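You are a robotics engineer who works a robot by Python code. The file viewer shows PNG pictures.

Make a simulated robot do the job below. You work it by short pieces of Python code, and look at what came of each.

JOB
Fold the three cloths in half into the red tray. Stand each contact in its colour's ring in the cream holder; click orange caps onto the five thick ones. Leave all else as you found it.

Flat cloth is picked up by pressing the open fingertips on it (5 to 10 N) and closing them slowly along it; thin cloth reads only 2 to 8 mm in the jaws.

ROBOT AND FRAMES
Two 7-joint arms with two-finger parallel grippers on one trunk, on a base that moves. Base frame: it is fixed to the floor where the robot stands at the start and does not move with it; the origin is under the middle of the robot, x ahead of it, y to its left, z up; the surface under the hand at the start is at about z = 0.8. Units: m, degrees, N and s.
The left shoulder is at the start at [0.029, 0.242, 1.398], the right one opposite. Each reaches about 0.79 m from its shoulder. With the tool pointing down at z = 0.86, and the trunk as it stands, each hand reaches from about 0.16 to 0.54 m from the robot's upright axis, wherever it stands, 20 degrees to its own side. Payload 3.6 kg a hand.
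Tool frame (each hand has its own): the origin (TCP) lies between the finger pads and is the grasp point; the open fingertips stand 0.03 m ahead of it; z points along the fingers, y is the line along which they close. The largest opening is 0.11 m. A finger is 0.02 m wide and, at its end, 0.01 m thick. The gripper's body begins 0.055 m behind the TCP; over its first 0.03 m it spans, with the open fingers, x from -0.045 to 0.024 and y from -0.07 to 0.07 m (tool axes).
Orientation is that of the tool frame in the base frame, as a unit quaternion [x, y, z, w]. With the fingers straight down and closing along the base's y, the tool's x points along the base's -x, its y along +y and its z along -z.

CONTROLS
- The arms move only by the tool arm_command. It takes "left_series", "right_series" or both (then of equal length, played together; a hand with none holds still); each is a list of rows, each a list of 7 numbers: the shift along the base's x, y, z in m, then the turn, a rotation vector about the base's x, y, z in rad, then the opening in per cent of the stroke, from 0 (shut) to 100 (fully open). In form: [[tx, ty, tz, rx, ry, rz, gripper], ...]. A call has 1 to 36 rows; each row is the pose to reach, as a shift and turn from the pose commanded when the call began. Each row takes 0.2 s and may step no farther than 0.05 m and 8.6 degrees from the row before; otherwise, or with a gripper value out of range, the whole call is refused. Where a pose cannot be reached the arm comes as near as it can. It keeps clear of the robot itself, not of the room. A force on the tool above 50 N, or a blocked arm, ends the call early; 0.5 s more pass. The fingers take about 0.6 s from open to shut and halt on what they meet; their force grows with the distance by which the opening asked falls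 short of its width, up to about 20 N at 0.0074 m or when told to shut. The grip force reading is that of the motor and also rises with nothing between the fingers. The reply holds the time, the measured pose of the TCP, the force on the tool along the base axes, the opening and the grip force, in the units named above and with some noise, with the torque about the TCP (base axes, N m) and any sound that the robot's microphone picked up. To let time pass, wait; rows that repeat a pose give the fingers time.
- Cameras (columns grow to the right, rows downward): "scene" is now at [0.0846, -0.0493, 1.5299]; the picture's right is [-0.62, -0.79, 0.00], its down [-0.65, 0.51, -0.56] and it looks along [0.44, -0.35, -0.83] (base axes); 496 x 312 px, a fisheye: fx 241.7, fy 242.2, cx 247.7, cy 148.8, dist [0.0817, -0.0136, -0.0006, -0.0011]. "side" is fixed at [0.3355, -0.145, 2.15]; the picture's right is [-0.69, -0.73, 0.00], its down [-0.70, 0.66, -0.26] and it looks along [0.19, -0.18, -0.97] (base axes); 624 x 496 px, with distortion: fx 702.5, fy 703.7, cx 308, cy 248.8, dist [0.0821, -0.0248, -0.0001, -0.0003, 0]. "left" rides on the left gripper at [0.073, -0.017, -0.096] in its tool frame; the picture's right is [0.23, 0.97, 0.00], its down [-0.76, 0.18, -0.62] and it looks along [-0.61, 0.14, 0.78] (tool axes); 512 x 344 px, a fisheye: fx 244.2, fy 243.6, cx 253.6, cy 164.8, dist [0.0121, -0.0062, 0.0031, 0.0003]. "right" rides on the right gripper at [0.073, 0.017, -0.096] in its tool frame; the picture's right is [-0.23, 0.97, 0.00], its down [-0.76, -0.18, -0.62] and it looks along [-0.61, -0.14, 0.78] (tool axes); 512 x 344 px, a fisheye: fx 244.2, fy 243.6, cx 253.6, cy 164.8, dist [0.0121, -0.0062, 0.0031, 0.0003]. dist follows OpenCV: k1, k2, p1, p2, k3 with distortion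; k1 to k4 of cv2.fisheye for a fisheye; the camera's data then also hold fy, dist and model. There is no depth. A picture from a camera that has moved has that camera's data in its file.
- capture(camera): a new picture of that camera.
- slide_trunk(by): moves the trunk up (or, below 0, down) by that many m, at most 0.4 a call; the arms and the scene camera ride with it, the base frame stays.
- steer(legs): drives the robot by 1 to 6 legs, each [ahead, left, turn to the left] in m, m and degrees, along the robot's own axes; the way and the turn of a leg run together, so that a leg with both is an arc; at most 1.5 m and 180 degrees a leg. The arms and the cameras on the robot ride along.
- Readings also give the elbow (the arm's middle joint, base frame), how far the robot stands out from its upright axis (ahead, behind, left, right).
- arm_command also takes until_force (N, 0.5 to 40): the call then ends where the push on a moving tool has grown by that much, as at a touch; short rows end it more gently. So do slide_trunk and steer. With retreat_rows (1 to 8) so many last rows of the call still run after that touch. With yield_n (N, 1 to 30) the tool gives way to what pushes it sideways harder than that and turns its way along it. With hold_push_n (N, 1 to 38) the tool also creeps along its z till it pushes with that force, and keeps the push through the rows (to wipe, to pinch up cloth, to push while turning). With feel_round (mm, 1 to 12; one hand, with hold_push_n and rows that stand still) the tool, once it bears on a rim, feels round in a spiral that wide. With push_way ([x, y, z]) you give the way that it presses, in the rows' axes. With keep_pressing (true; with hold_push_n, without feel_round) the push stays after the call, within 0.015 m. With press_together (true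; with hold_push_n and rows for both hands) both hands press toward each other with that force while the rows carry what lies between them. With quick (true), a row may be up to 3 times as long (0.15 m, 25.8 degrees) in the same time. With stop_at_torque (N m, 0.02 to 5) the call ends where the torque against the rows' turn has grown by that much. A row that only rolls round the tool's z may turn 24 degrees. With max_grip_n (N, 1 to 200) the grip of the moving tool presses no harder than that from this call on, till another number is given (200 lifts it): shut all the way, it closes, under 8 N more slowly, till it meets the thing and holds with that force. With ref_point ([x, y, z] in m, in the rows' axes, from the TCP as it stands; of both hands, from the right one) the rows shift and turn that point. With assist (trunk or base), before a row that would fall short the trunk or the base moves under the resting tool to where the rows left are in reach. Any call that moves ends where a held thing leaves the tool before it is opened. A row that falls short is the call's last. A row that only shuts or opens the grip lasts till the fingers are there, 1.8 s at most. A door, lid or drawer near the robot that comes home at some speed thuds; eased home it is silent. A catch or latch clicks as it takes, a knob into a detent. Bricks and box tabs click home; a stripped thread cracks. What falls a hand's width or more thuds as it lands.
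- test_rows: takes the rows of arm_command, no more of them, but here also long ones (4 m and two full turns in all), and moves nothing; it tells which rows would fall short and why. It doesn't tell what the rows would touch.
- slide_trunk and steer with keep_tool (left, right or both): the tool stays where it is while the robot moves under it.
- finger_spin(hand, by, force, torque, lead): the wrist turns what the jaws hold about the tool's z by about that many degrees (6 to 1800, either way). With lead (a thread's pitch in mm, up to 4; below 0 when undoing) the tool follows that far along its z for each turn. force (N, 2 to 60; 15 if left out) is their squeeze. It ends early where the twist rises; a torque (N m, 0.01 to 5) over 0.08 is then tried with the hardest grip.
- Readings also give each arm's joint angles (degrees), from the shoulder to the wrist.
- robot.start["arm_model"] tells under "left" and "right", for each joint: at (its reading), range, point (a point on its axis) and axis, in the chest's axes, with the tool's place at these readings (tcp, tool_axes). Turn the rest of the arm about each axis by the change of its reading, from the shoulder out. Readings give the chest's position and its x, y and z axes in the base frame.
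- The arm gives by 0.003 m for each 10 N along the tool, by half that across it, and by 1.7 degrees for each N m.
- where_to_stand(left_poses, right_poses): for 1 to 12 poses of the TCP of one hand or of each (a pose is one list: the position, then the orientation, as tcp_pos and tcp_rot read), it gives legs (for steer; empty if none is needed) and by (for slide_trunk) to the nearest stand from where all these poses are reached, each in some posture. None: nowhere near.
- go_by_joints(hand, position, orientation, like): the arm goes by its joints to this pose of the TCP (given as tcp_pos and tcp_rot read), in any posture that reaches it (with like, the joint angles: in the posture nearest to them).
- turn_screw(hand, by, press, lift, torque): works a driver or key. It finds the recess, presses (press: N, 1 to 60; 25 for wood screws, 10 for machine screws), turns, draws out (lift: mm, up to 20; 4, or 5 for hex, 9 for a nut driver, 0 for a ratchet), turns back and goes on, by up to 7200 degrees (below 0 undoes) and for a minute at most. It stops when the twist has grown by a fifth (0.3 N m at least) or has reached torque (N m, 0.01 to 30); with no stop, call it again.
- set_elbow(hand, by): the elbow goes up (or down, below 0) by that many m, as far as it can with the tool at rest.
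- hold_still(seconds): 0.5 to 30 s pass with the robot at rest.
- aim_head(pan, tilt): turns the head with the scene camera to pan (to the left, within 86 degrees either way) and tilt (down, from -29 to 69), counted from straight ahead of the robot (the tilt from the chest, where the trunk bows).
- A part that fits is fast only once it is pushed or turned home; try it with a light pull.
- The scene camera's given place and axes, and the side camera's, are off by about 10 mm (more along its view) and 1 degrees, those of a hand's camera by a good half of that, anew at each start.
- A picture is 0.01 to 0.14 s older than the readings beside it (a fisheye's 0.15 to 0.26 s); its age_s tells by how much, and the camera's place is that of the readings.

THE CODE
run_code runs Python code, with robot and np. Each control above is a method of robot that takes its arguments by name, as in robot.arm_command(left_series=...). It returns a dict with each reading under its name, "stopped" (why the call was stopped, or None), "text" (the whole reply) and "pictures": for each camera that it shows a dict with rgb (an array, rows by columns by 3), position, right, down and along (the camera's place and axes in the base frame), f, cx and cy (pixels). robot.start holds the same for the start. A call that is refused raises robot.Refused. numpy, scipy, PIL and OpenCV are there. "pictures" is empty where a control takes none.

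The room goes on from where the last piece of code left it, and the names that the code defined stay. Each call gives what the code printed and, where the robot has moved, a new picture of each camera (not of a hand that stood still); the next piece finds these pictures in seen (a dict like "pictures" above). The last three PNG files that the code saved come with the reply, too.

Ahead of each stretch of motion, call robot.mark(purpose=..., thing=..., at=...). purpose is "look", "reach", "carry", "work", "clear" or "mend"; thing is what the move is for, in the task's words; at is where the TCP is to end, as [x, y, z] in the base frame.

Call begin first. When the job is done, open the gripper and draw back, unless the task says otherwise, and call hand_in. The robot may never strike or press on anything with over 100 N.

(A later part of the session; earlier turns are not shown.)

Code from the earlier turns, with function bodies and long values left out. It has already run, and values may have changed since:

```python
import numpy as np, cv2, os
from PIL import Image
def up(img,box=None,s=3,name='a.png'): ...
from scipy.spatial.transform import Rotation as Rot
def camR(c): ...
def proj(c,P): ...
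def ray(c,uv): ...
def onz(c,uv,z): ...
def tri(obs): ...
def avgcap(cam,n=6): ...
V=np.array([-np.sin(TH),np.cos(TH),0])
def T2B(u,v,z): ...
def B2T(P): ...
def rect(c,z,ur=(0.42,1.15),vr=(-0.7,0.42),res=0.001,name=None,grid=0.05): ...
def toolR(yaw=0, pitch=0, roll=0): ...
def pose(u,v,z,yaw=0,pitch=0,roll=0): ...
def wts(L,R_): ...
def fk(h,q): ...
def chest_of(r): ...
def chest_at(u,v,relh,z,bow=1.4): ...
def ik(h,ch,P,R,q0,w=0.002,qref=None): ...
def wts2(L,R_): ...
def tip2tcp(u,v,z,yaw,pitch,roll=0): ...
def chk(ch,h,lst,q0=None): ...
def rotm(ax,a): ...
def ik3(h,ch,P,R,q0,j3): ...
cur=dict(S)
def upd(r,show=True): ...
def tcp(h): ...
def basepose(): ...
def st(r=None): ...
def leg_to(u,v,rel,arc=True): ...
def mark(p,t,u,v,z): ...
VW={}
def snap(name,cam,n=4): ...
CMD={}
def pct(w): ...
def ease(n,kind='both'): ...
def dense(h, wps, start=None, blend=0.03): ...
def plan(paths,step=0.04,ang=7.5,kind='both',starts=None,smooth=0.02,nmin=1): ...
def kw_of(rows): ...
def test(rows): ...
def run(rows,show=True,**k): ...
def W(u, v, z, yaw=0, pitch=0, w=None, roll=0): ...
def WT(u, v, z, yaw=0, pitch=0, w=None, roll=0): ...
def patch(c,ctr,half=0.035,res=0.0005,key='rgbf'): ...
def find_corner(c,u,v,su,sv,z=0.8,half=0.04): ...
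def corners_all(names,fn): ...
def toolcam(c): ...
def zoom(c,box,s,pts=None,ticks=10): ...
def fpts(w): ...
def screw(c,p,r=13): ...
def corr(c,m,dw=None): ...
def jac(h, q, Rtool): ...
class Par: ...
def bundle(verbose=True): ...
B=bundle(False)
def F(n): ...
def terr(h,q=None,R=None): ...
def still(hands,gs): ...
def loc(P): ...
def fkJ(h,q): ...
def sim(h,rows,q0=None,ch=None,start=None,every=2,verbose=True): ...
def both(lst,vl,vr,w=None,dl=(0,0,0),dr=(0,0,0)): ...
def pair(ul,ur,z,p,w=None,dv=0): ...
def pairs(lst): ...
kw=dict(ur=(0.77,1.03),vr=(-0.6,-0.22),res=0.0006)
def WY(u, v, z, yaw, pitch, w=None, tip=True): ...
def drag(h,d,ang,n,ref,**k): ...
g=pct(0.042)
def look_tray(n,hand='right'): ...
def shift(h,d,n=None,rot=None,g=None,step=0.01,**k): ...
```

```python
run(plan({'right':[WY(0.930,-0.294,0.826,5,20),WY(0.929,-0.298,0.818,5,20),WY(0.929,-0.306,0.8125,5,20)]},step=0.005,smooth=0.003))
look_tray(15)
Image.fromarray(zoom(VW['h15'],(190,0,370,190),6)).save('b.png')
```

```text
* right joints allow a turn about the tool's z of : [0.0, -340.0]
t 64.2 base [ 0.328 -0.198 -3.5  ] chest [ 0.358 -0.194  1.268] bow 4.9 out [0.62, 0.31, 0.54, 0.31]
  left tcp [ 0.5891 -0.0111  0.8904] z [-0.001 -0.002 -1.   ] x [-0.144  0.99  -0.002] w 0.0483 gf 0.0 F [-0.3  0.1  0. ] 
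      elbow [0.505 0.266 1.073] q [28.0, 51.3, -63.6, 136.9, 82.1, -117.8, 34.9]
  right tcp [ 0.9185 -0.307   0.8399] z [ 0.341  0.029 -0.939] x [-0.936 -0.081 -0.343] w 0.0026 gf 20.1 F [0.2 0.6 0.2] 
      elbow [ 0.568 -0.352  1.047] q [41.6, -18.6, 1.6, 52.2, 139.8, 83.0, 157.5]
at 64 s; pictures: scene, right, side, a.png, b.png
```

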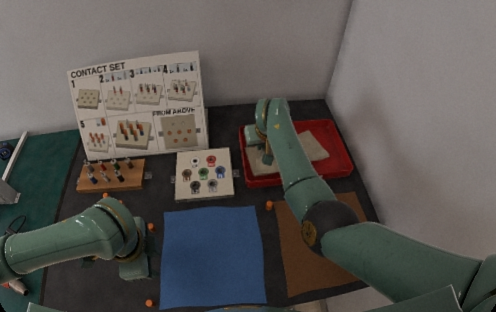

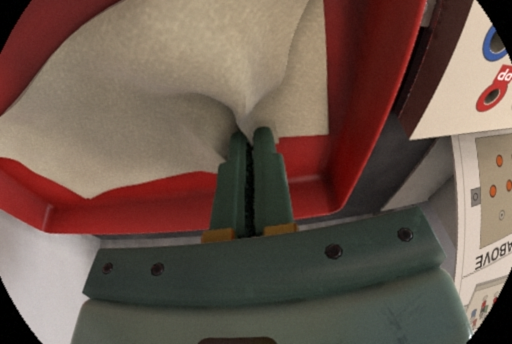

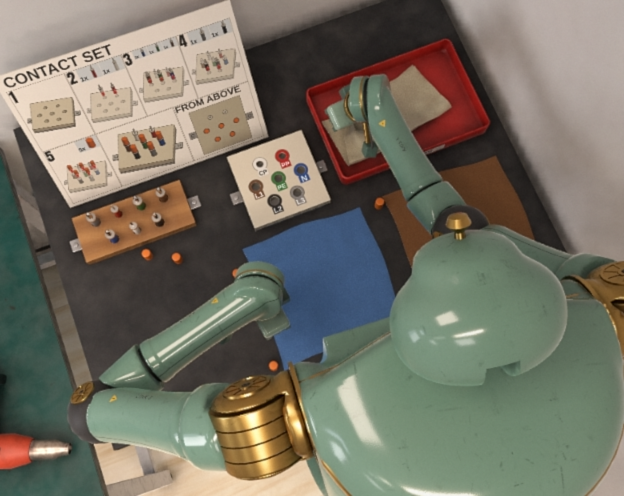

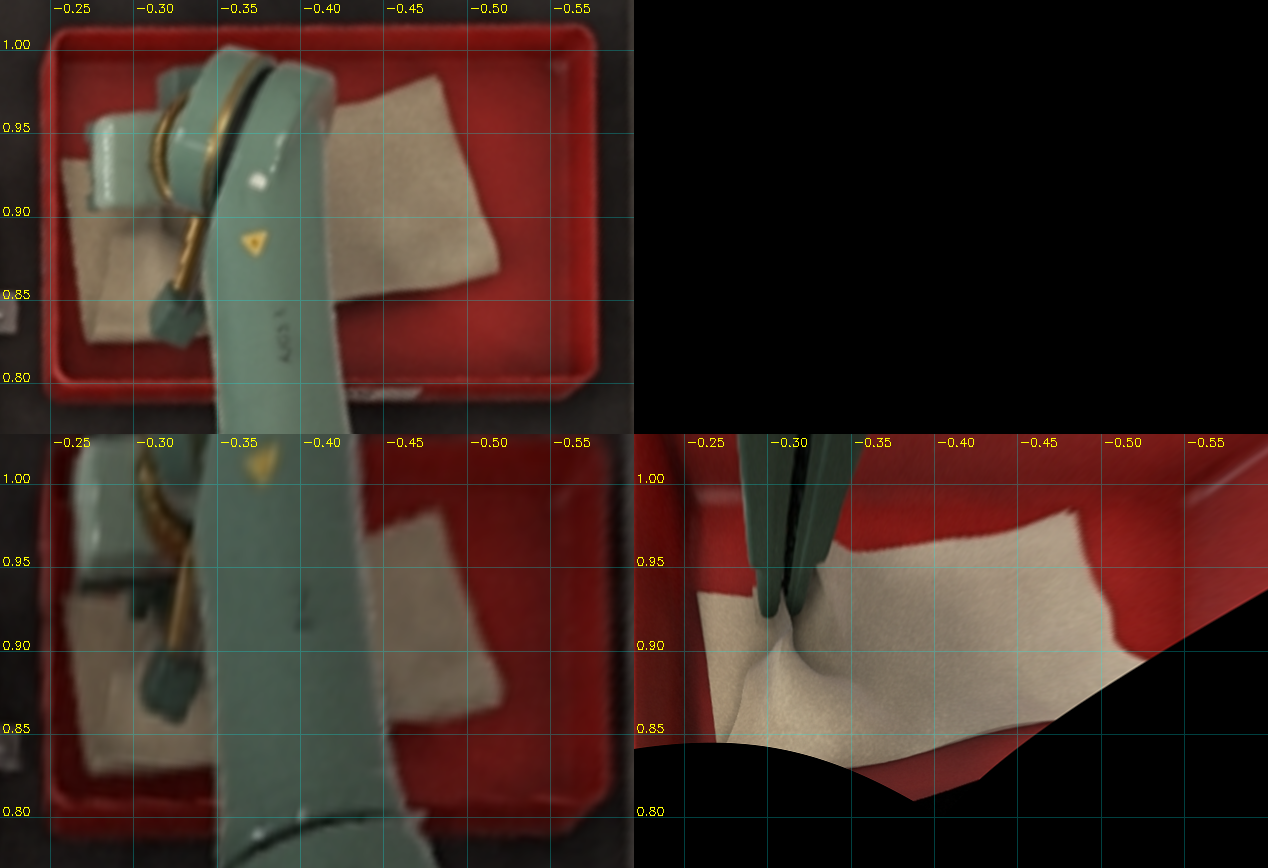

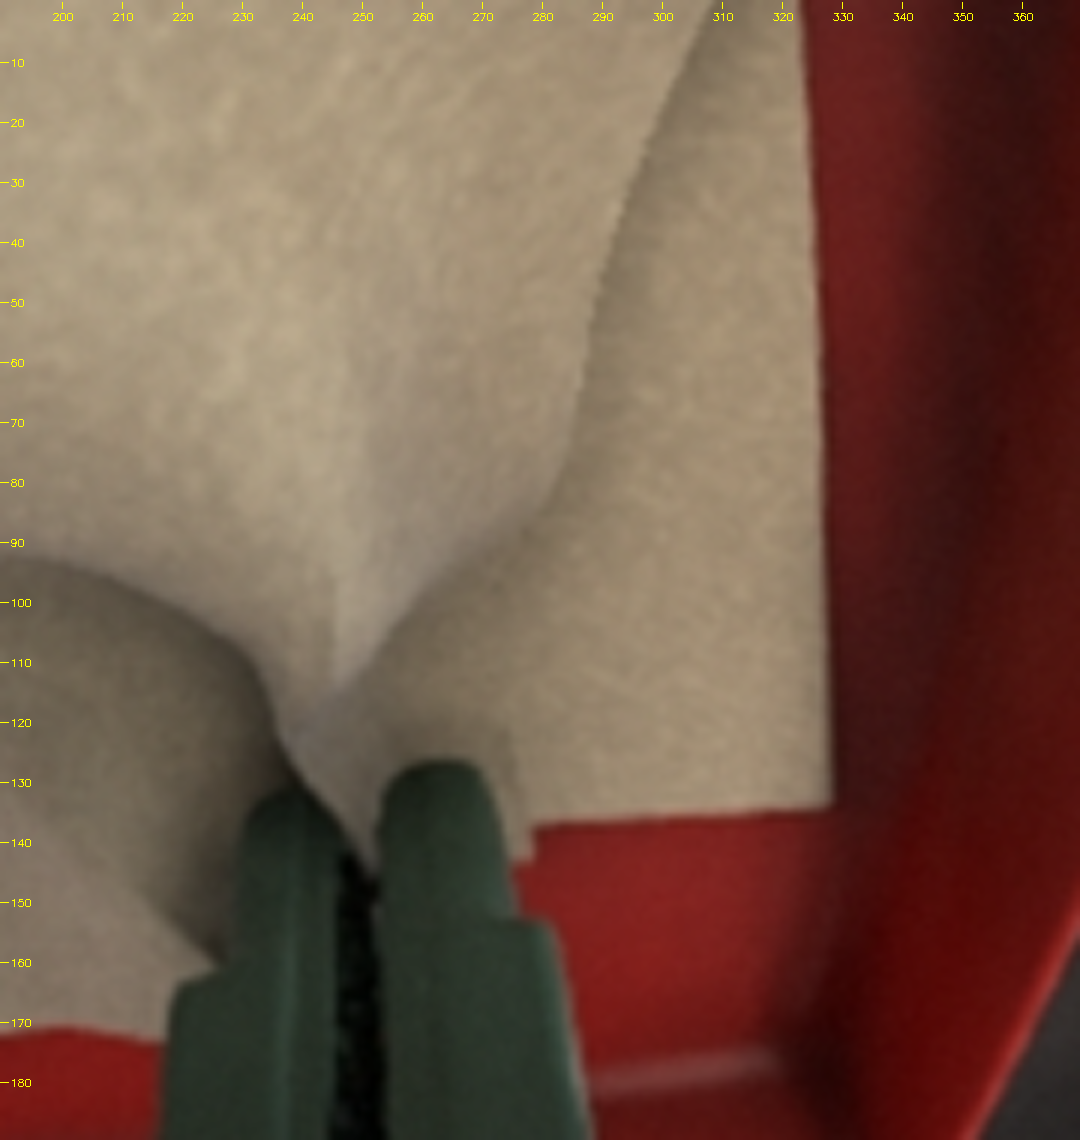

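```python
n=6
rows=np.array([[0,0,0,0,0,0,0]]*2+[list(T2B(-0.002,0.012,0)*f)+[0,0,0,pct(0.0026+0.039*f)] for f in np.linspace(0,1,n+1)[1:]],float)
r=run({'right':rows},hold_push_n=3,push_way=[0,0,-1])
look_tray(16)
Image.fromarray(zoom(VW['h16'],(170,0,370,190),6)).save('b.png')
```

```text
* right joints allow a turn about the tool's z of : [0.0, -340.0]
t 66.4 base [ 0.328 -0.198 -3.5  ] chest [ 0.358 -0.194  1.268] bow 4.8 out [0.62, 0.31, 0.54, 0.31]
  left tcp [ 0.589  -0.0111  0.8905] z [-0.003 -0.001 -1.   ] x [-0.144  0.99  -0.   ] w 0.0483 gf 0.0 F [-0.1  0.3  0.1] 
      elbow [0.505 0.266 1.073] q [28.0, 51.3, -63.6, 136.8, 82.1, -117.8, 34.9]
  right tcp [ 0.917  -0.2951  0.8384] z [ 0.348  0.027 -0.937] x [-0.933 -0.084 -0.349] w 0.041 gf 0.1 F [ 0.1 -0.5  3.8] 
      elbow [ 0.567 -0.345  1.048] q [41.5, -19.8, 1.5, 51.2, 138.9, 81.6, 159.1]
at 66 s; pictures: scene, right, side, a.png, b.png
```

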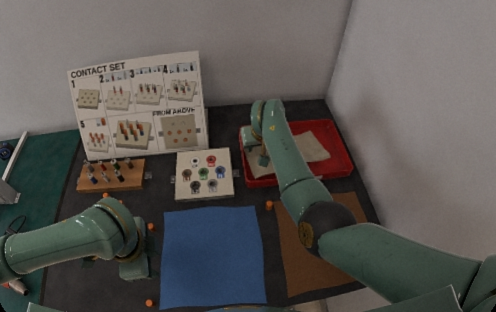

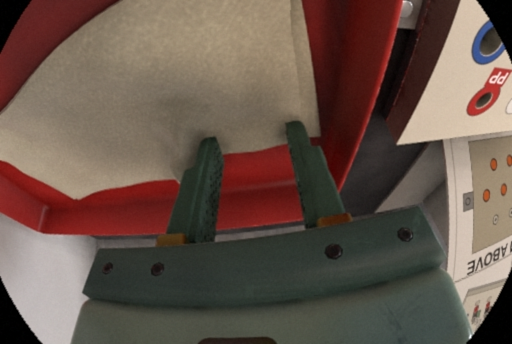

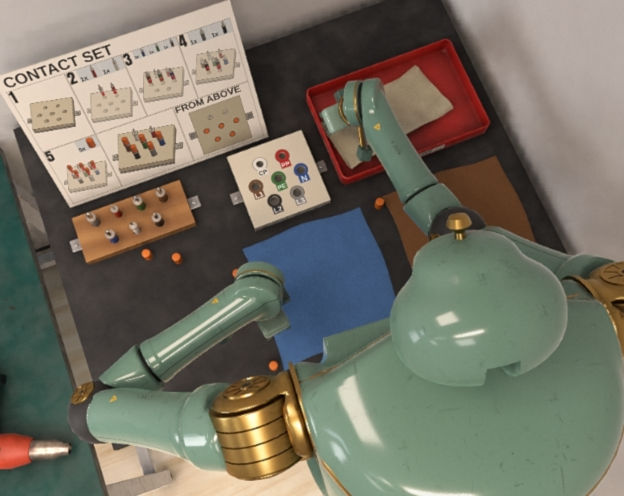

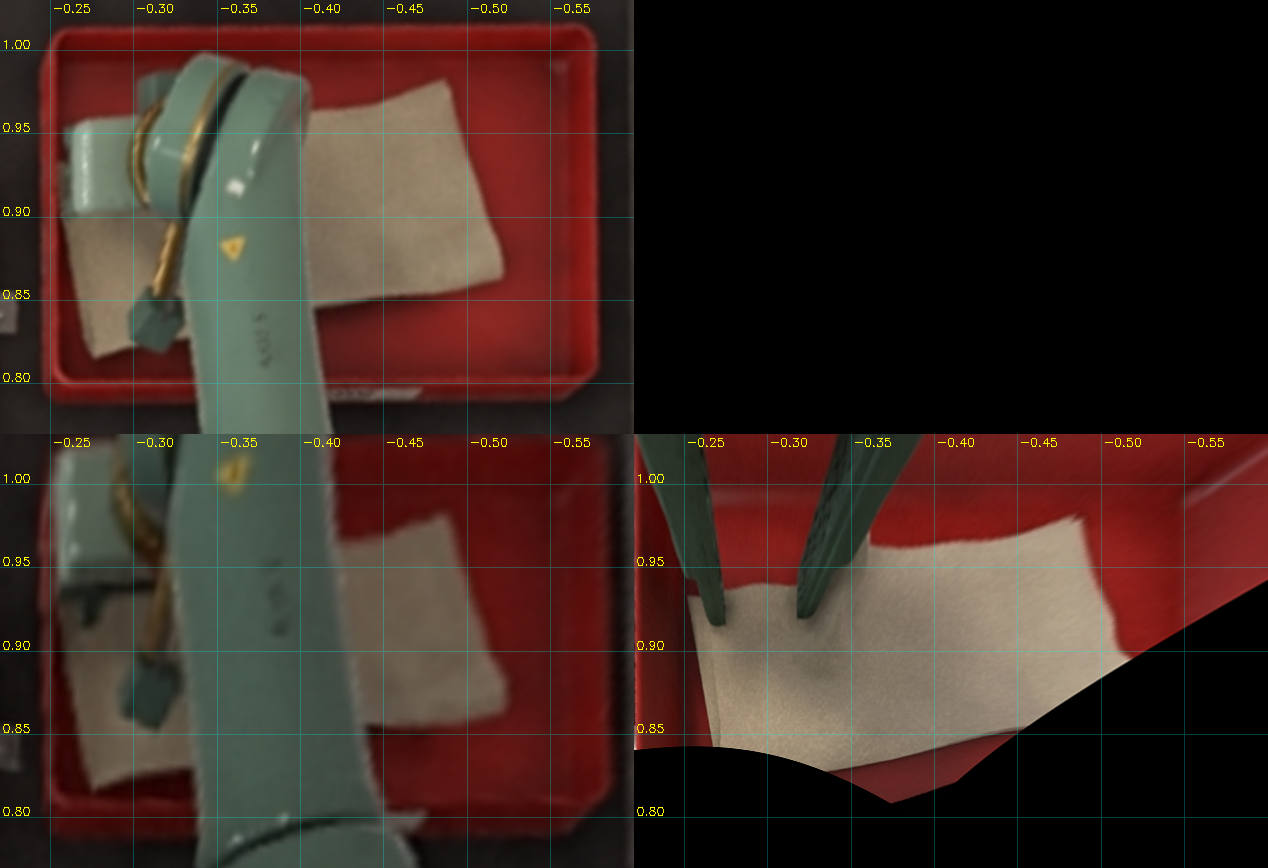

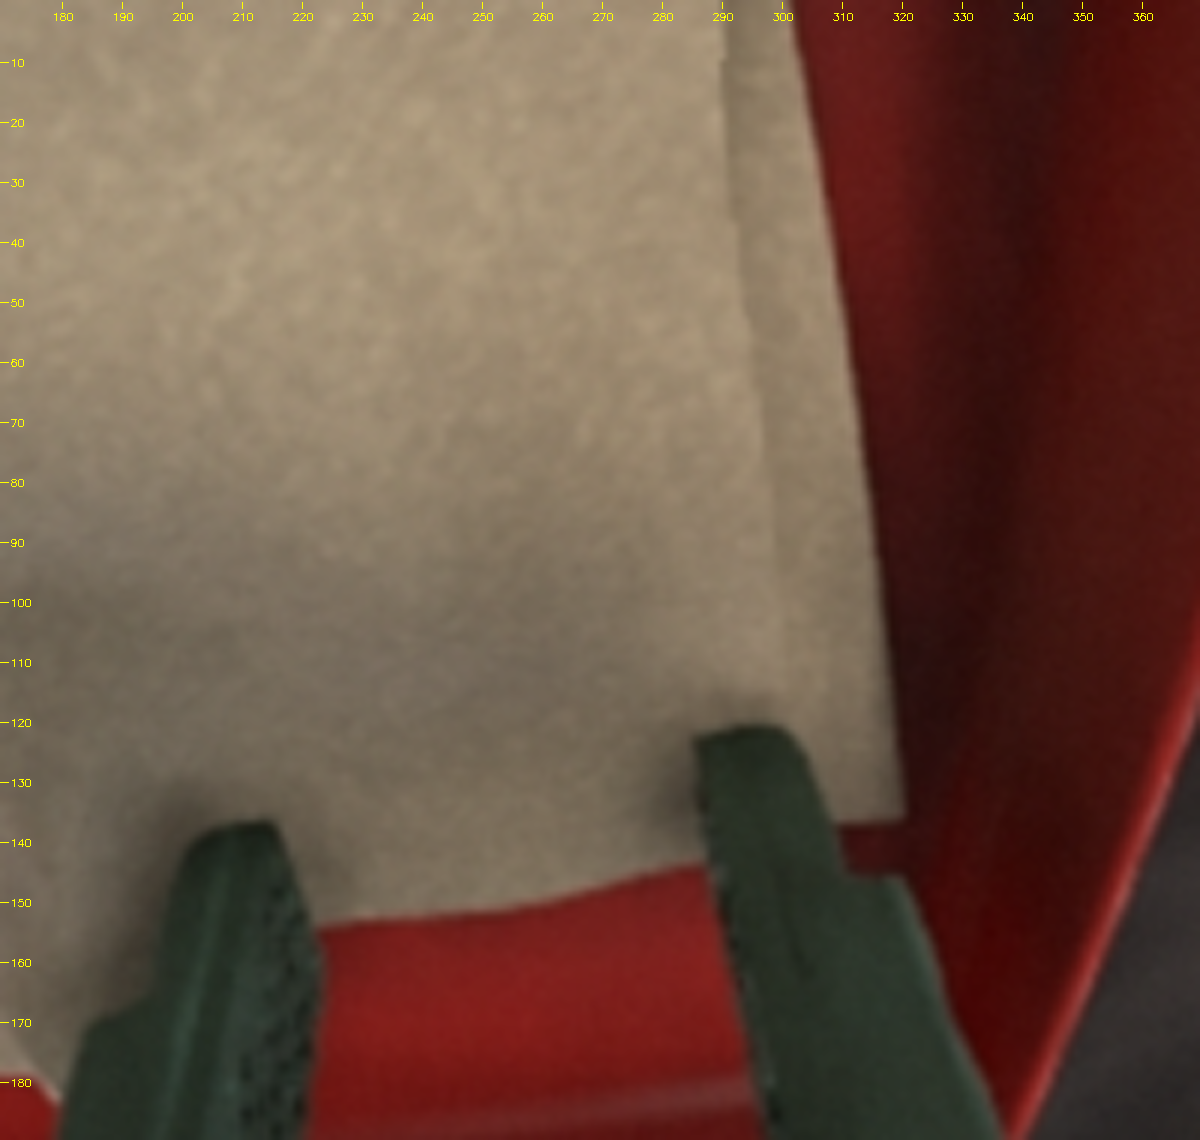

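```python
P,R=tcp('right');ref=0.03*R[:,2]+0.01*R[:,0]
r=drag('right',(0.020,-0.027),-10,7,ref,hold_push_n=3,push_way=[0,0,-1])
mark('clear','cream cloth',0.89,-0.34,0.90)
P,R=tcp('right')
run(plan({'right':[(P+T2B(0,0,0.02),R,None),WY(0.895,-0.345,0.88,10,20)]},step=0.02))
look_tray(17)
```

```text
* right joints allow a turn about the tool's z of : [0.0, -350.0]
t 68.2 base [ 0.328 -0.198 -3.5  ] chest [ 0.358 -0.194  1.268] bow 4.9 out [0.64, 0.31, 0.54, 0.31]
  left tcp [ 0.589  -0.011   0.8904] z [-0.001 -0.002 -1.   ] x [-0.144  0.99  -0.002] w 0.0483 gf 0.0 F [-0.1  0.3  0.1] 
      elbow [0.505 0.266 1.073] q [28.0, 51.3, -63.6, 136.9, 82.1, -117.8, 34.9]
  right tcp [ 0.9366 -0.3219  0.8386] z [ 0.345 -0.03  -0.938] x [-0.935  0.078 -0.346] w 0.0413 gf 0.0 F [-0.   0.9  1.9] 
      elbow [ 0.589 -0.355  1.067] q [47.3, -18.5, 5.3, 42.6, 136.5, 77.8, 170.1]
  * right joints allow a turn about the tool's z of : [0.0, -330.0]
t 69.8 base [ 0.328 -0.198 -3.5  ] chest [ 0.358 -0.194  1.269] bow 4.8 out [0.59, 0.31, 0.54, 0.31]
  left tcp [ 0.5891 -0.0111  0.8904] z [-0.003 -0.001 -1.   ] x [-0.144  0.99  -0.   ] w 0.0483 gf 0.1 F [-0.2  0.1  0. ] 
      elbow [0.504 0.265 1.074] q [27.9, 51.2, -63.6, 136.8, 82.0, -117.7, 34.7]
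  right tcp [ 0.8851 -0.3462  0.907 ] z [ 0.336  0.055 -0.94 ] x [-0.926 -0.164 -0.341] w 0.0414 gf 0.0 F [0.  0.4 0.1] 
      elbow [ 0.54  -0.369  1.018] q [34.2, -14.4, -2.2, 79.0, 135.9, 108.6, 137.0]
at 70 s; pictures: scene, right, side, a.png
```

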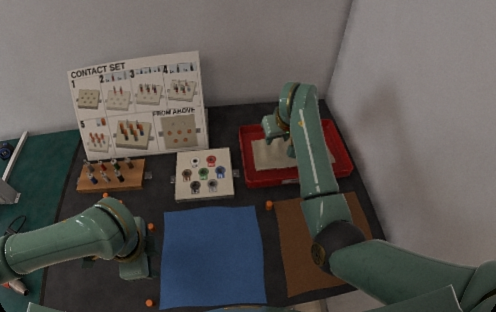

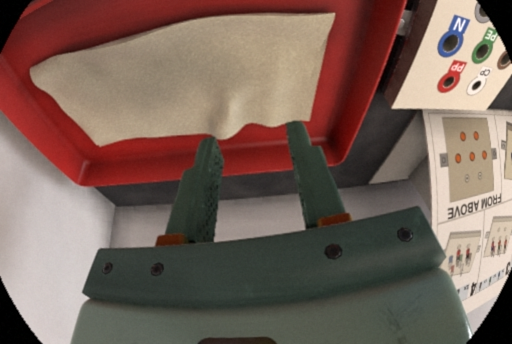

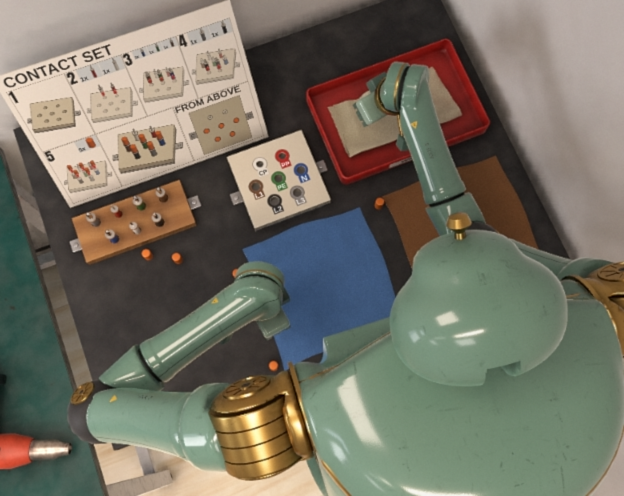

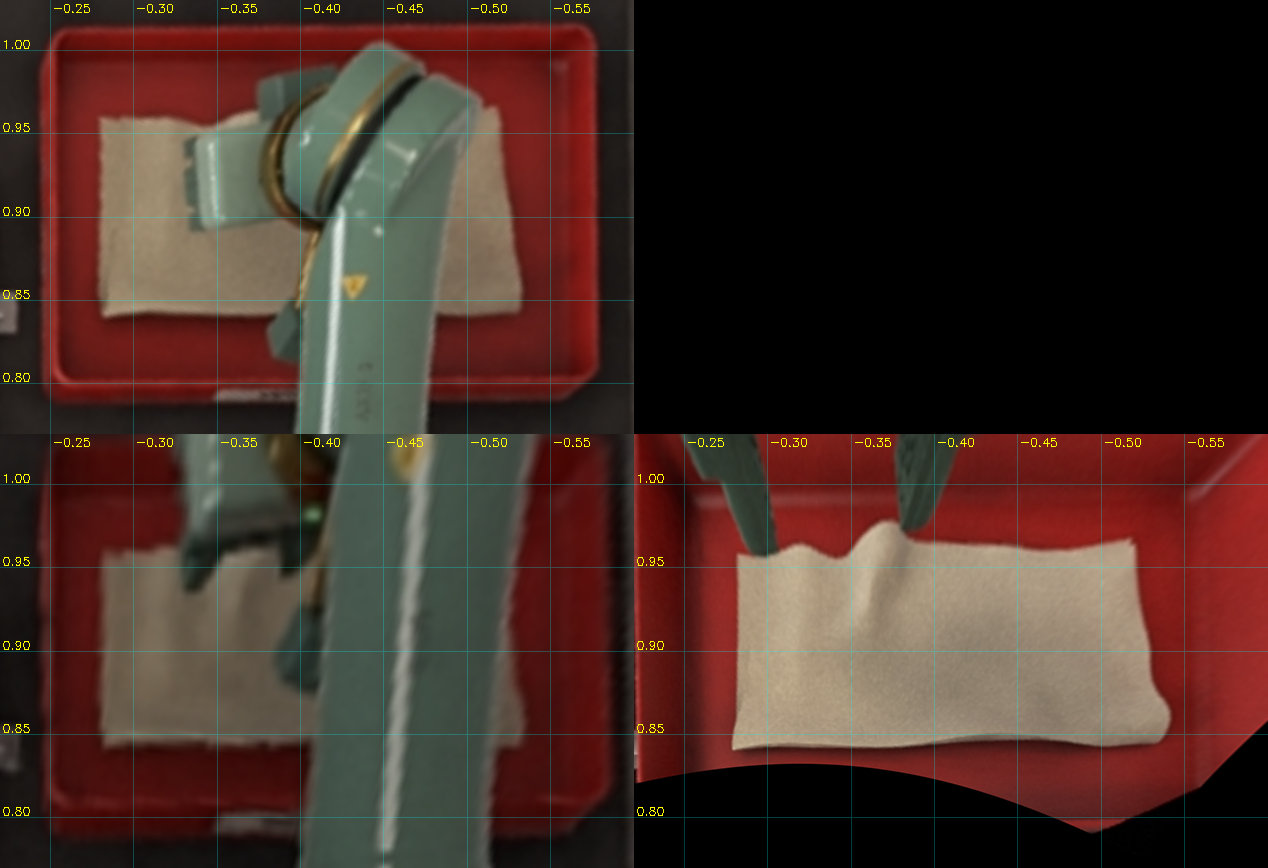

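```python
def true2told(h,Pt,Rt,q0=None):
    # told pose that puts the tool truly at Pt,Rt (joint-offset model)
    q,e,ea,pts=ik(h,chest_of(cur),Pt,Rt,cur[h+'_joint angles'] if q0 is None else q0)
    J=jac(h,q,Rt);e=J@B['j'+h]
    return Pt-e[:3],Rot.from_rotvec(-e[3:]).as_matrix()@Rt
def WC(h,w,q0=None):
    P,R=true2told(h,w[0],w[1],q0);return (P,R,w[2])
wl=W(0.6135,-0.05,0.8365,-90,0,0.06);wr=W(0.611,-0.22,0.8365,90,0,0.06)
def paths_blue(wl,wr):
    return {'right':[WT(0.76,-0.28,0.895,50,12,0.055),WT(0.63,-0.225,0.865,88,2,0.06),wr],'left':[W(0.605,-0.035,0.885,-87,0,0.06),W(0.613,-0.049,0.87,-90,0,0.06),wl]}
rows=plan(paths_blue(wl,wr),step=0.035)
qr,_=sim('right',rows['right'],every=3);ql,_=sim('left',rows['left'],every=6)
wl=WC('left',wl,ql);wr=WC('right',wr,qr);print(B2T(wl[0]),B2T(wl[1][:,2]),B2T(wr[0]),B2T(wr[1][:,2]))
rows=plan(paths_blue(wl,wr),step=0.035)
if test(rows):
    mark('reach','blue cloth',0.611,-0.22,0.83)
    run(rows)
    TQ0={h:B2T(cur[h+'_wrist_torque']) for h in('left','right')};print(TQ0)
```

```text
right 0 [ 0.874 -0.34   0.909] [ 33. -14.  -5.  82. 135. 112. 133.] elbow [ 0.533 -0.371  1.013] err 0.0
   right 3 [ 0.821 -0.314  0.916] [ 27. -10. -16.  93. 131. 126. 119.] elbow [ 0.507 -0.385  0.994] err 0.0
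   right 6 [ 0.749 -0.278  0.923] [ 25.  -1. -34. 104. 127. 145. 102.] elbow [ 0.493 -0.423  0.983] err 0.0
   right 9 [ 0.674 -0.245  0.906] [ 24.   5. -48. 111. 131. 154.  90.] elbow [ 0.483 -0.449  0.979] err 0.0
   right 12 [ 0.622 -0.223  0.873] [ 20.   5. -54. 110. 133. 150.  85.] elbow [ 0.459 -0.446  0.97 ] err 0.0
   right 14 [ 0.611 -0.22   0.837] [ 13.   3. -51. 106. 135. 140.  86.] elbow [ 0.426 -0.433  0.961] err 0.0
   left 0 [ 0.591 -0.013  0.89 ] [  28.   51.  -64.  136.   82. -118.   34.] elbow [0.506 0.264 1.072] err 0.0
   left 6 [ 0.605 -0.035  0.884] [  31.   45.  -65.  132.   83. -120.   31.] elbow [0.522 0.241 1.058] err 0.0
   left 12 [ 0.613 -0.049  0.858] [  29.   42.  -66.  126.   78. -117.   24.] elbow [0.521 0.225 1.043] err 0.0
   left 14 [ 0.613 -0.05   0.837] [  27.   41.  -66.  123.   74. -113.   20.] elbow [0.513 0.221 1.037] err 0.0
[ 0.6126 -0.048   0.8357] [-0.0019  0.0063 -1.    ] [ 0.6143 -0.2196  0.8379] [ 0.0119 -0.0002 -0.9999]
test 15 rows: every row is in reach
  * left joints allow a turn about the tool's z of : [200.0, -190.0]
  * right joints allow a turn about the tool's z of : [30.0, -280.0]
t 73.3 base [ 0.328 -0.198 -3.5  ] chest [ 0.357 -0.194  1.269] bow 4.8 out [0.34, 0.31, 0.5, 0.31]
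  left tcp [ 0.6124 -0.0477  0.8357] z [-0.002  0.001 -1.   ] x [-0.002  1.     0.001] w 0.0582 gf 0.1 F [0.  0.2 0.2] 
      elbow [0.514 0.224 1.039] q [27.5, 41.2, -66.5, 122.8, 73.6, -112.6, 20.3]
  right tcp [ 0.6142 -0.2186  0.8377] z [ 0.006  0.001 -1.   ] x [-0.005 -1.    -0.001] w 0.0594 gf 0.1 F [0.4 0.4 0.4] 
      elbow [ 0.428 -0.432  0.961] q [13.8, 2.5, -51.3, 105.5, 135.2, 139.6, 86.6]
{'left': array([-0.0316, -0.0019, -0.01  ]), 'right': array([-0.0447,  0.0575,  0.    ])}
at 73 s; pictures: scene, right, left, side
```

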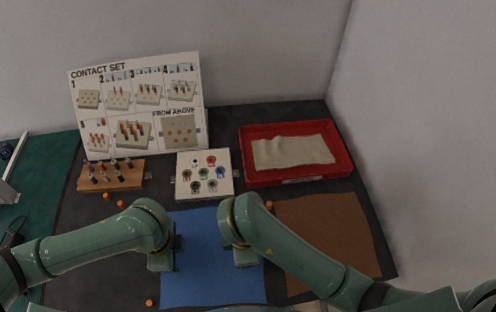

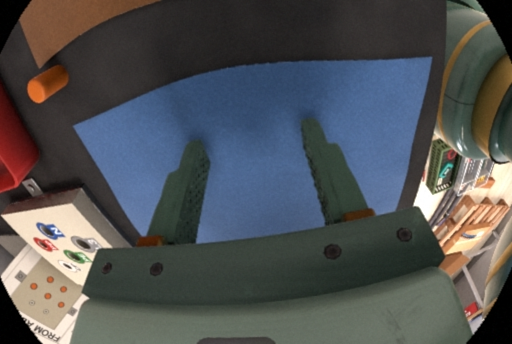

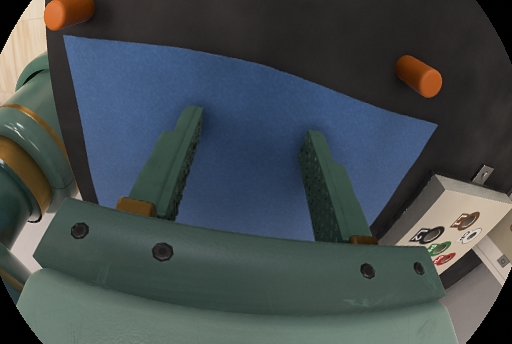

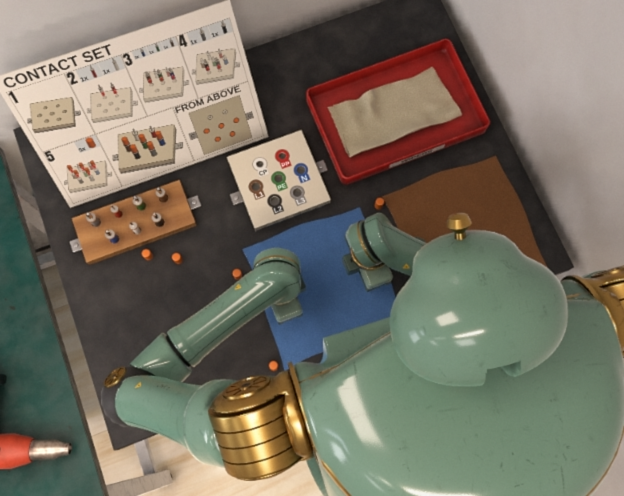

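```python
def rd(n=6):
    acc={}
    for i in range(n):
        r=robot.capture(camera='scene')
        for h in('left','right'):
            for k in('_wrist_torque','_ft_force','_tcp_pos'):
                acc.setdefault(h+k,[]).append(B2T(r[h+k]))
            acc.setdefault(h+'_z',[]).append(B2T(Rot.from_quat(r[h+'_tcp_rot']).as_matrix()[:,2]))
    return {k:np.mean(v,0) for k,v in acc.items()},{k:np.std(v,0) for k,v in acc.items()}
Z0,sd=rd();print(Z0,sd)
def tipT(n):
    c=VW[n];h=c['cam'];F(n);e=c['J']@B['j'+h];P,R=c['tcp'];return B2T(P+e[:3]+0.03*(Rot.from_rotvec(e[3:]).as_matrix()@R)[:,2])
def side_corners(n,u0,v0,sv,half=0.125,z=0.8):
    out=[]
    for su in(1,-1):
        uv,im=find_corner(F(n),u0+su*half,v0,su,sv,z)
        out.append(None if uv is None else B2T(onz(F(n),uv,z))[0])
    return out
snap('l18','left',3);snap('r18','right',3)
for n,v0,sv in(('l18',-0.01,1),('r18',-0.26,-1)):
    a,b=side_corners(n,0.612,v0,sv);print(n,a,b,'tip',tipT(n))
mark('work','blue cloth',0.611,-0.22,0.83)
r=run({h:np.array([[0,0,0,0,0,0,CMD[h]]]*7,float) for h in('left','right')},hold_push_n=9)
Z1,_=rd()
for h in('left','right'): print(h,'dF',Z1[h+'_ft_force']-Z0[h+'_ft_force'],'dT',Z1[h+'_wrist_torque']-Z0[h+'_wrist_torque'],Z1[h+'_z'])
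```

```text
Traceback (most recent call last):
  File "code47", line 11, in <module>
    Z0,sd=rd();print(Z0,sd)
          ~~^^
  File "code47", line 8, in rd
    acc.setdefault(h+k,[]).append(B2T(r[h+k]))
                                      ~^^^^^
KeyError: 'left_wrist_torque'
at 73 s; pictures: none, as the robot has not moved
```

```python
def tipT(n):
    c=VW[n];h=c['cam'];F(n);e=c['J']@B['j'+h];P,R=c['tcp'];return B2T(P+e[:3]+0.03*(Rot.from_rotvec(e[3:]).as_matrix()@R)[:,2])
def side_corners(n,u0,v0,sv,half=0.125,z=0.8):
    out=[]
    for su in(1,-1):
        uv,im=find_corner(F(n),u0+su*half,v0,su,sv,z)
        out.append(None if uv is None else B2T(onz(F(n),uv,z))[0])
    return out
snap('l18','left',3);snap('r18','right',3)
for n,v0,sv in(('l18',-0.01,1),('r18',-0.26,-1)):
    a,b=side_corners(n,0.612,v0,sv);print(n,a,b,'tip',tipT(n))
mark('work','blue cloth',0.611,-0.22,0.83)
r=run({h:np.array([[0,0,0,0,0,0,CMD[h]]]*7,float) for h in('left','right')},hold_push_n=9)
for h in('left','right'): print(h,'dT',B2T(cur[h+'_wrist_torque'])-TQ0[h])
```

```text
l18 [ 0.7383 -0.0119  0.8   ] [ 0.4874 -0.0076  0.8   ] tip [ 0.6134 -0.0499  0.8065]
r18 [ 0.7346 -0.2617  0.8   ] [ 0.4861 -0.2571  0.8   ] tip [ 0.6108 -0.219   0.8063]
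  * left_mean force : [0.2, 1.29, 6.26]
  * right_mean force : [-0.81, -0.41, 6.02]
  * left joints allow a turn about the tool's z of : [200.0, -190.0]
  * right joints allow a turn about the tool's z of : [30.0, -280.0]
t 75.0 base [ 0.328 -0.198 -3.5  ] chest [ 0.357 -0.194  1.269] bow 4.8 out [0.34, 0.31, 0.5, 0.31]
  left tcp [ 0.6123 -0.0477  0.8298] z [ 0.001  0.004 -1.   ] x [0.    1.    0.004] w 0.0582 gf 0.1 F [-0.5  1.6  7.4] 
      elbow [0.511 0.223 1.037] q [27.0, 40.9, -66.7, 121.7, 72.2, -111.6, 19.4]
  right tcp [ 0.6142 -0.2191  0.8314] z [ 0.01  0.   -1.  ] x [-0.005 -1.    -0.001] w 0.0594 gf 0.1 F [-1.8 -0.8  7.5] 
      elbow [ 0.422 -0.428  0.96 ] q [12.6, 2.0, -50.4, 104.6, 135.1, 137.4, 86.8]
left dT [0.0629 0.1115 0.03  ]
right dT [-0.0462 -0.1264  0.    ]
at 75 s; pictures: scene, right, left, side
```

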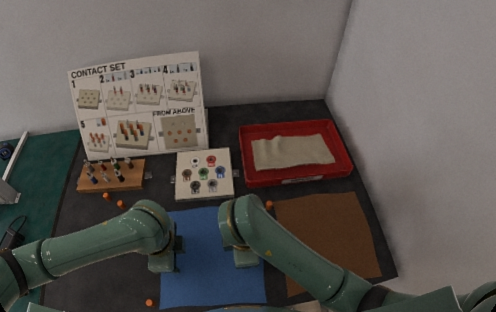

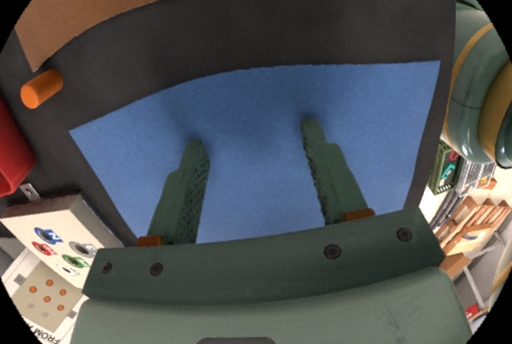

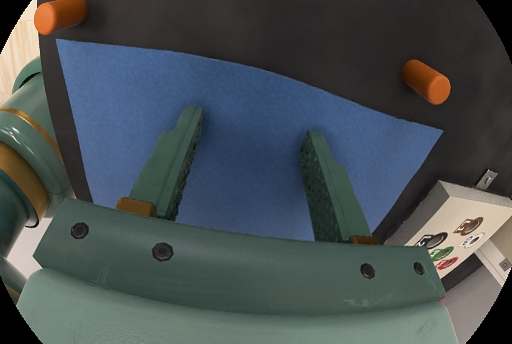

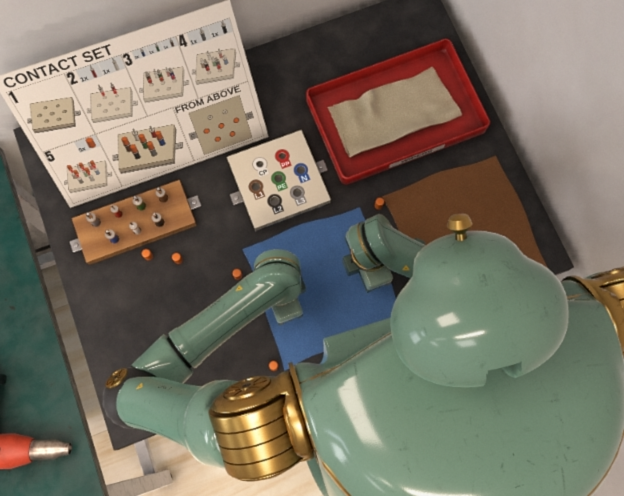

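```python
def lev(h,a,ws,n0=2):
    rv=np.radians(a)*V;return np.array([[0,0,0,*rv,CMD[h]]]*n0+[[0,0,0,*rv,pct(w)] for w in ws],float)
ws=[0.054,0.048,0.042]
r=run({'left':lev('left',0.3,ws),'right':lev('right',-0.65,ws)},hold_push_n=9)
for h in('left','right'): print(h,'dT',B2T(cur[h+'_wrist_torque'])-TQ0[h])
snap('l19','left',2);snap('r19','right',2)
for n,v0,sv in(('l19',-0.01,1),('r19',-0.26,-1)):
    a,b=side_corners(n,0.612,v0,sv,0.117);t=tipT(n);print(n,a,b,'tip',t,'far-near',(a[0]-t[0])-(t[0]-b[0]))
```

```text
* left_mean force : [0.94, 1.11, 8.86]
  * right_mean force : [-2.78, 0.08, 9.49]
  * left joints allow a turn about the tool's z of : [200.0, -190.0]
  * right joints allow a turn about the tool's z of : [20.0, -290.0]
t 76.3 base [ 0.328 -0.198 -3.5  ] chest [ 0.356 -0.194  1.269] bow 4.8 out [0.34, 0.31, 0.5, 0.31]
  left tcp [ 0.6123 -0.0481  0.83  ] z [-0.003  0.009 -1.   ] x [0.    1.    0.009] w 0.041 gf 1.9 F [-0.4  1.7  9.7] 
      elbow [0.513 0.221 1.037] q [27.3, 40.6, -66.8, 121.4, 72.7, -112.0, 19.5]
  right tcp [ 0.6123 -0.2185  0.8312] z [ 0.016 -0.001 -1.   ] x [-0.005 -1.     0.001] w 0.0411 gf 2.1 F [-2.4 -1.4 10.7] 
      elbow [ 0.42  -0.428  0.96 ] q [12.2, 1.9, -50.5, 104.8, 134.7, 137.1, 86.9]
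left dT [ 0.054  -0.1076  0.03  ]
right dT [-0.0078  0.234   0.04  ]
l19 [ 0.7343 -0.0125  0.8   ] [ 0.4927 -0.0089  0.8   ] tip [ 0.6132 -0.05    0.8008] far-near 0.00045074735300831836
r19 [ 0.7319 -0.2613  0.8   ] [ 0.491  -0.2566  0.8   ] tip [ 0.6091 -0.2189  0.7998] far-near 0.00462194767907953
at 76 s; pictures: scene, right, left, side
```

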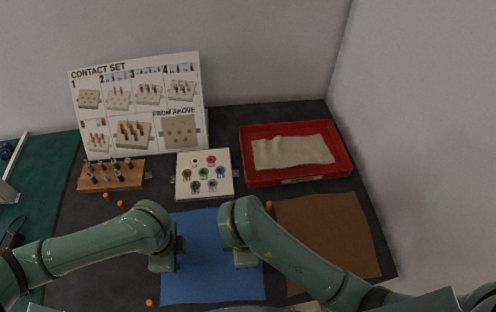

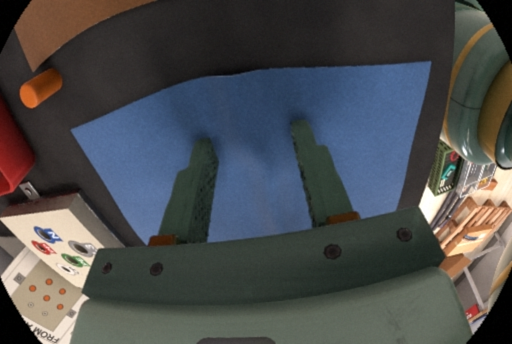

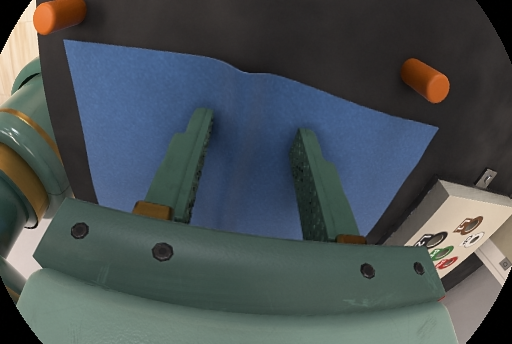

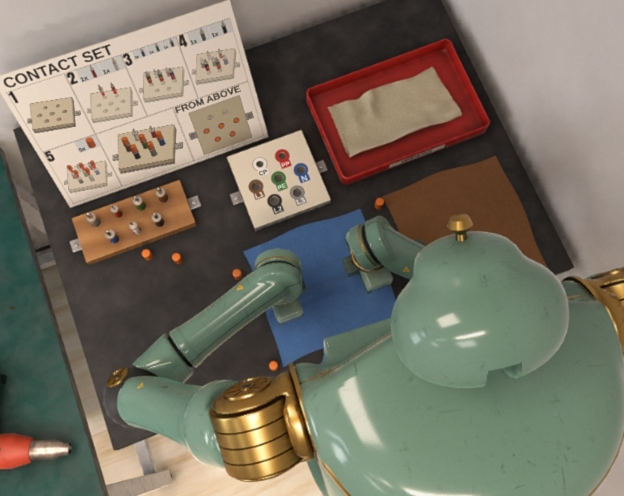

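```python
def pinch_state(tag,u0,vl,vr,half):
    snap('l%s'%tag,'left',2);snap('r%s'%tag,'right',2)
    for h,n,v0,sv in(('left','l%s'%tag,vl,1),('right','r%s'%tag,vr,-1)):
        a,b=side_corners(n,u0,v0,sv,half);t=tipT(n);dT=B2T(cur[h+'_wrist_torque'])-TQ0[h];f=B2T(cur[h+'_ft_force'])
        print(n,a,b,'tip',t.round(4),'far-near',None if a is None or b is None else round((a[0]-t[0])-(t[0]-b[0]),4),'load centre',round((-0.03*f[0]-dT[1])/f[2],4))
ws=[0.036,0.030,0.024]
r=run({'left':lev('left',-0.13,ws,0),'right':lev('right',0.35,ws,0)},hold_push_n=8)
pinch_state(20,0.612,-0.01,-0.26,0.112)
```

```text
STOPPED: stopped in row 2 (left hand): the held thing left the tool; the commanded pose is now the measured one
  * left joints allow a turn about the tool's z of : [200.0, -190.0]
  * right joints allow a turn about the tool's z of : [30.0, -280.0]
  * stopped in row 2 (left hand) : the held thing left the tool; the commanded pose is now the measured one
t 77.4 base [ 0.328 -0.198 -3.5  ] chest [ 0.357 -0.194  1.269] bow 4.8 out [0.34, 0.31, 0.5, 0.31]
  left tcp [ 0.6121 -0.0484  0.8303] z [ 0.     0.007 -1.   ] x [0.    1.    0.007] w 0.0286 gf 0.2 F [0.3 0.7 0.4] 
      elbow [0.513 0.221 1.037] q [27.3, 40.7, -66.9, 121.7, 72.5, -112.3, 19.9]
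  right tcp [ 0.6135 -0.2191  0.8316] z [ 0.012 -0.001 -1.   ] x [-0.005 -1.     0.001] w 0.0285 gf 0.5 F [-0.2  0.7  1.4] 
      elbow [ 0.422 -0.429  0.96 ] q [12.4, 1.9, -50.4, 104.8, 134.8, 137.5, 86.6]
l20 [ 0.73   -0.0115  0.8   ] [ 0.5001 -0.0091  0.8   ] tip [ 0.6131 -0.0504  0.8011] far-near 0.0038 load centre -0.0299
r20 [ 0.7303 -0.2597  0.8   ] [ 0.498  -0.2563  0.8   ] tip [ 0.6102 -0.2195  0.8002] far-near 0.0078 load centre 0.0262
at 77 s; pictures: scene, right, left, side
```

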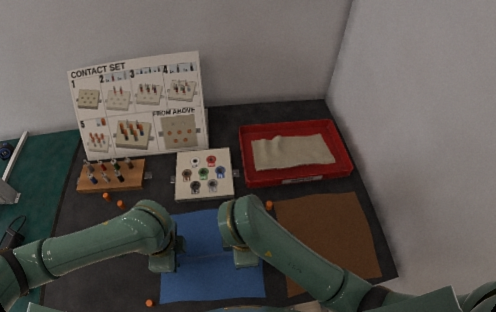

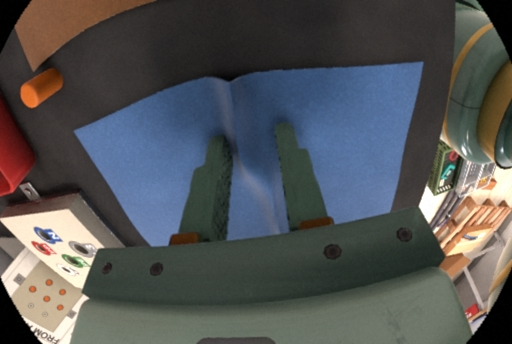

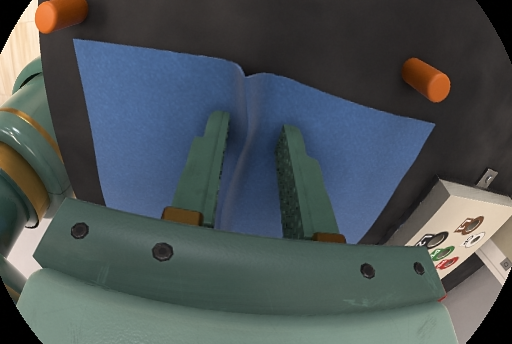

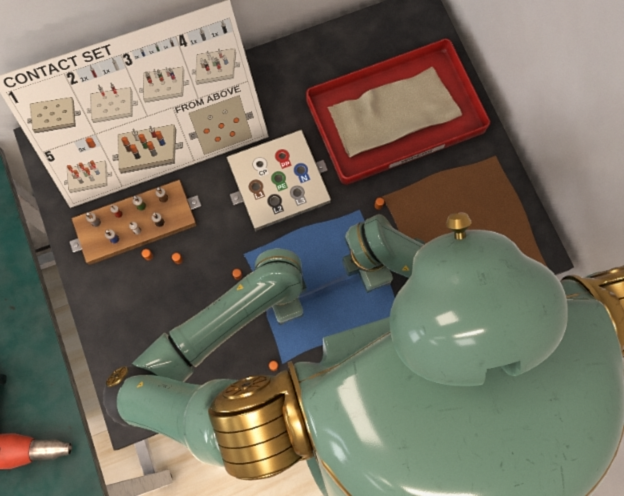

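```python
CMD['left']=CMD['right']=pct(0.0286)
run({'left':np.array([[0,0,0.0012,0,0,0,CMD['left']],list(T2B(0.001,0,0.0012))+[0,0,0,CMD['left']]]),'right':np.array([[0,0,0.0015,0,0,0,CMD['left']],list(T2B(0.003,0,0.0015))+[0,0,0,CMD['left']]])},show=False)
g=CMD['left']
r=run(still(('left','right'),[g]*5+[pct(0.02),pct(0.012),0,0,0]),hold_push_n=8)
pinch_state(21,0.612,-0.01,-0.26,0.103)
```

```text
* left_mean force : [-3.52, 1.6, 7.93]
  * right_mean force : [1.16, 0.65, 8.1]
  * left joints allow a turn about the tool's z of : [200.0, -190.0]
  * right joints allow a turn about the tool's z of : [20.0, -280.0]
t 86.2 base [ 0.328 -0.198 -3.5  ] chest [ 0.356 -0.194  1.269] bow 4.8 out [0.34, 0.31, 0.5, 0.31]
  left tcp [ 0.6114 -0.0488  0.8297] z [-0.002  0.008 -1.   ] x [0.002 1.    0.008] w 0.0048 gf 5.8 F [-4.9 -0.2  9.7] 
      elbow [0.513 0.221 1.037] q [27.3, 40.7, -67.0, 121.5, 72.5, -111.9, 19.6]
  right tcp [ 0.6163 -0.2192  0.8313] z [ 0.016  0.006 -1.   ] x [-0.005 -1.    -0.006] w 0.005 gf 3.2 F [1.2 1.9 8.1] 
      elbow [ 0.421 -0.427  0.96 ] q [12.2, 1.5, -49.6, 104.4, 134.9, 136.7, 86.2]
l21 [ 0.728  -0.0145  0.8   ] [ 0.5115 -0.0068  0.8   ] tip [ 0.6124 -0.0507  0.8005] far-near 0.0148 load centre -0.0012
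r21 [ 0.7182 -0.2619  0.8   ] [ 0.5052 -0.2553  0.8   ] tip [ 0.6132 -0.2194  0.7999] far-near -0.0031 load centre 0.0041
at 86 s; pictures: scene, right, left, side
```

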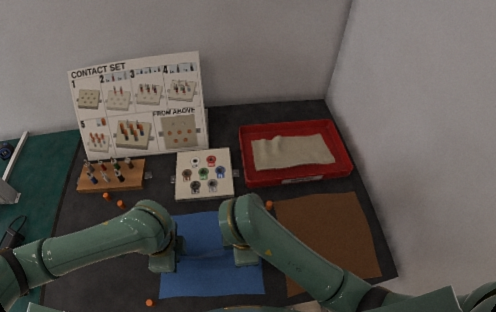

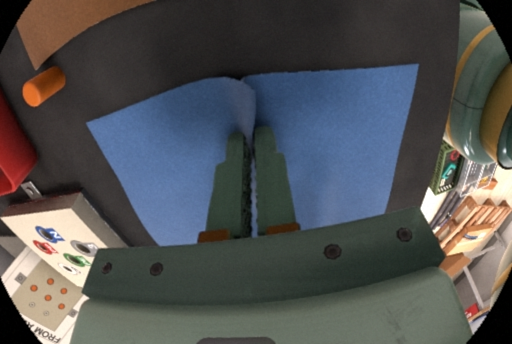

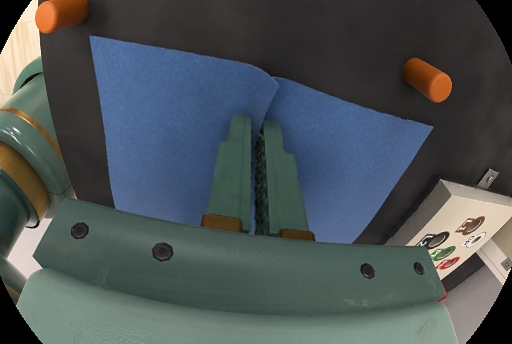

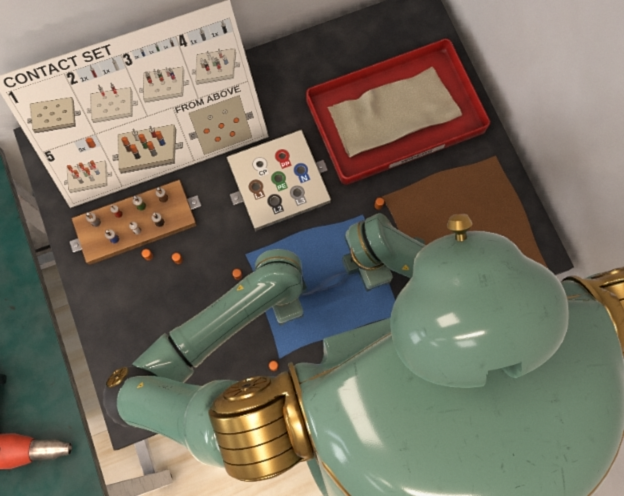

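```python
mark('mend','blue cloth',0.612,-0.049,0.83)
rv=np.radians(0.9)*V
run({'left':np.array([list(T2B(0,0,0.003))+[0,0,0,pct(0.007)],list(T2B(0.004,0,0.005))+list(rv*.5)+[pct(0.013)],list(T2B(0.008,0,0.005))+list(rv)+[pct(0.021)],list(T2B(0.008,0,0.004))+list(rv)+[pct(0.021)]])})
snap('l22','left',2);print(side_corners('l22',0.612,-0.01,1,0.105),tipT('l22'))
```

```text
* left joints allow a turn about the tool's z of : [200.0, -190.0]
t 87.7 base [ 0.328 -0.198 -3.5  ] chest [ 0.357 -0.194  1.269] bow 4.8 out [0.34, 0.31, 0.5, 0.31]
  left tcp [ 0.6212 -0.0476  0.8306] z [-0.012  0.008 -1.   ] x [0.002 1.    0.008] w 0.0205 gf 0.1 F [-0.   0.5  0. ] 
      elbow [0.519 0.219 1.039] q [28.6, 40.4, -66.5, 120.1, 74.4, -112.0, 18.6]
  right tcp [ 0.6164 -0.2192  0.8313] z [ 0.014  0.003 -1.   ] x [-0.005 -1.    -0.003] w 0.005 gf 3.3 F [-0.1  0.8  8.9] 
      elbow [ 0.421 -0.427  0.96 ] q [12.3, 1.6, -49.7, 104.5, 134.9, 136.9, 86.1]
[array([ 0.7318, -0.0178,  0.8   ]), array([ 0.5191, -0.0051,  0.8   ])] [ 0.6219 -0.0496  0.8014]
at 88 s; pictures: scene, left, side
```

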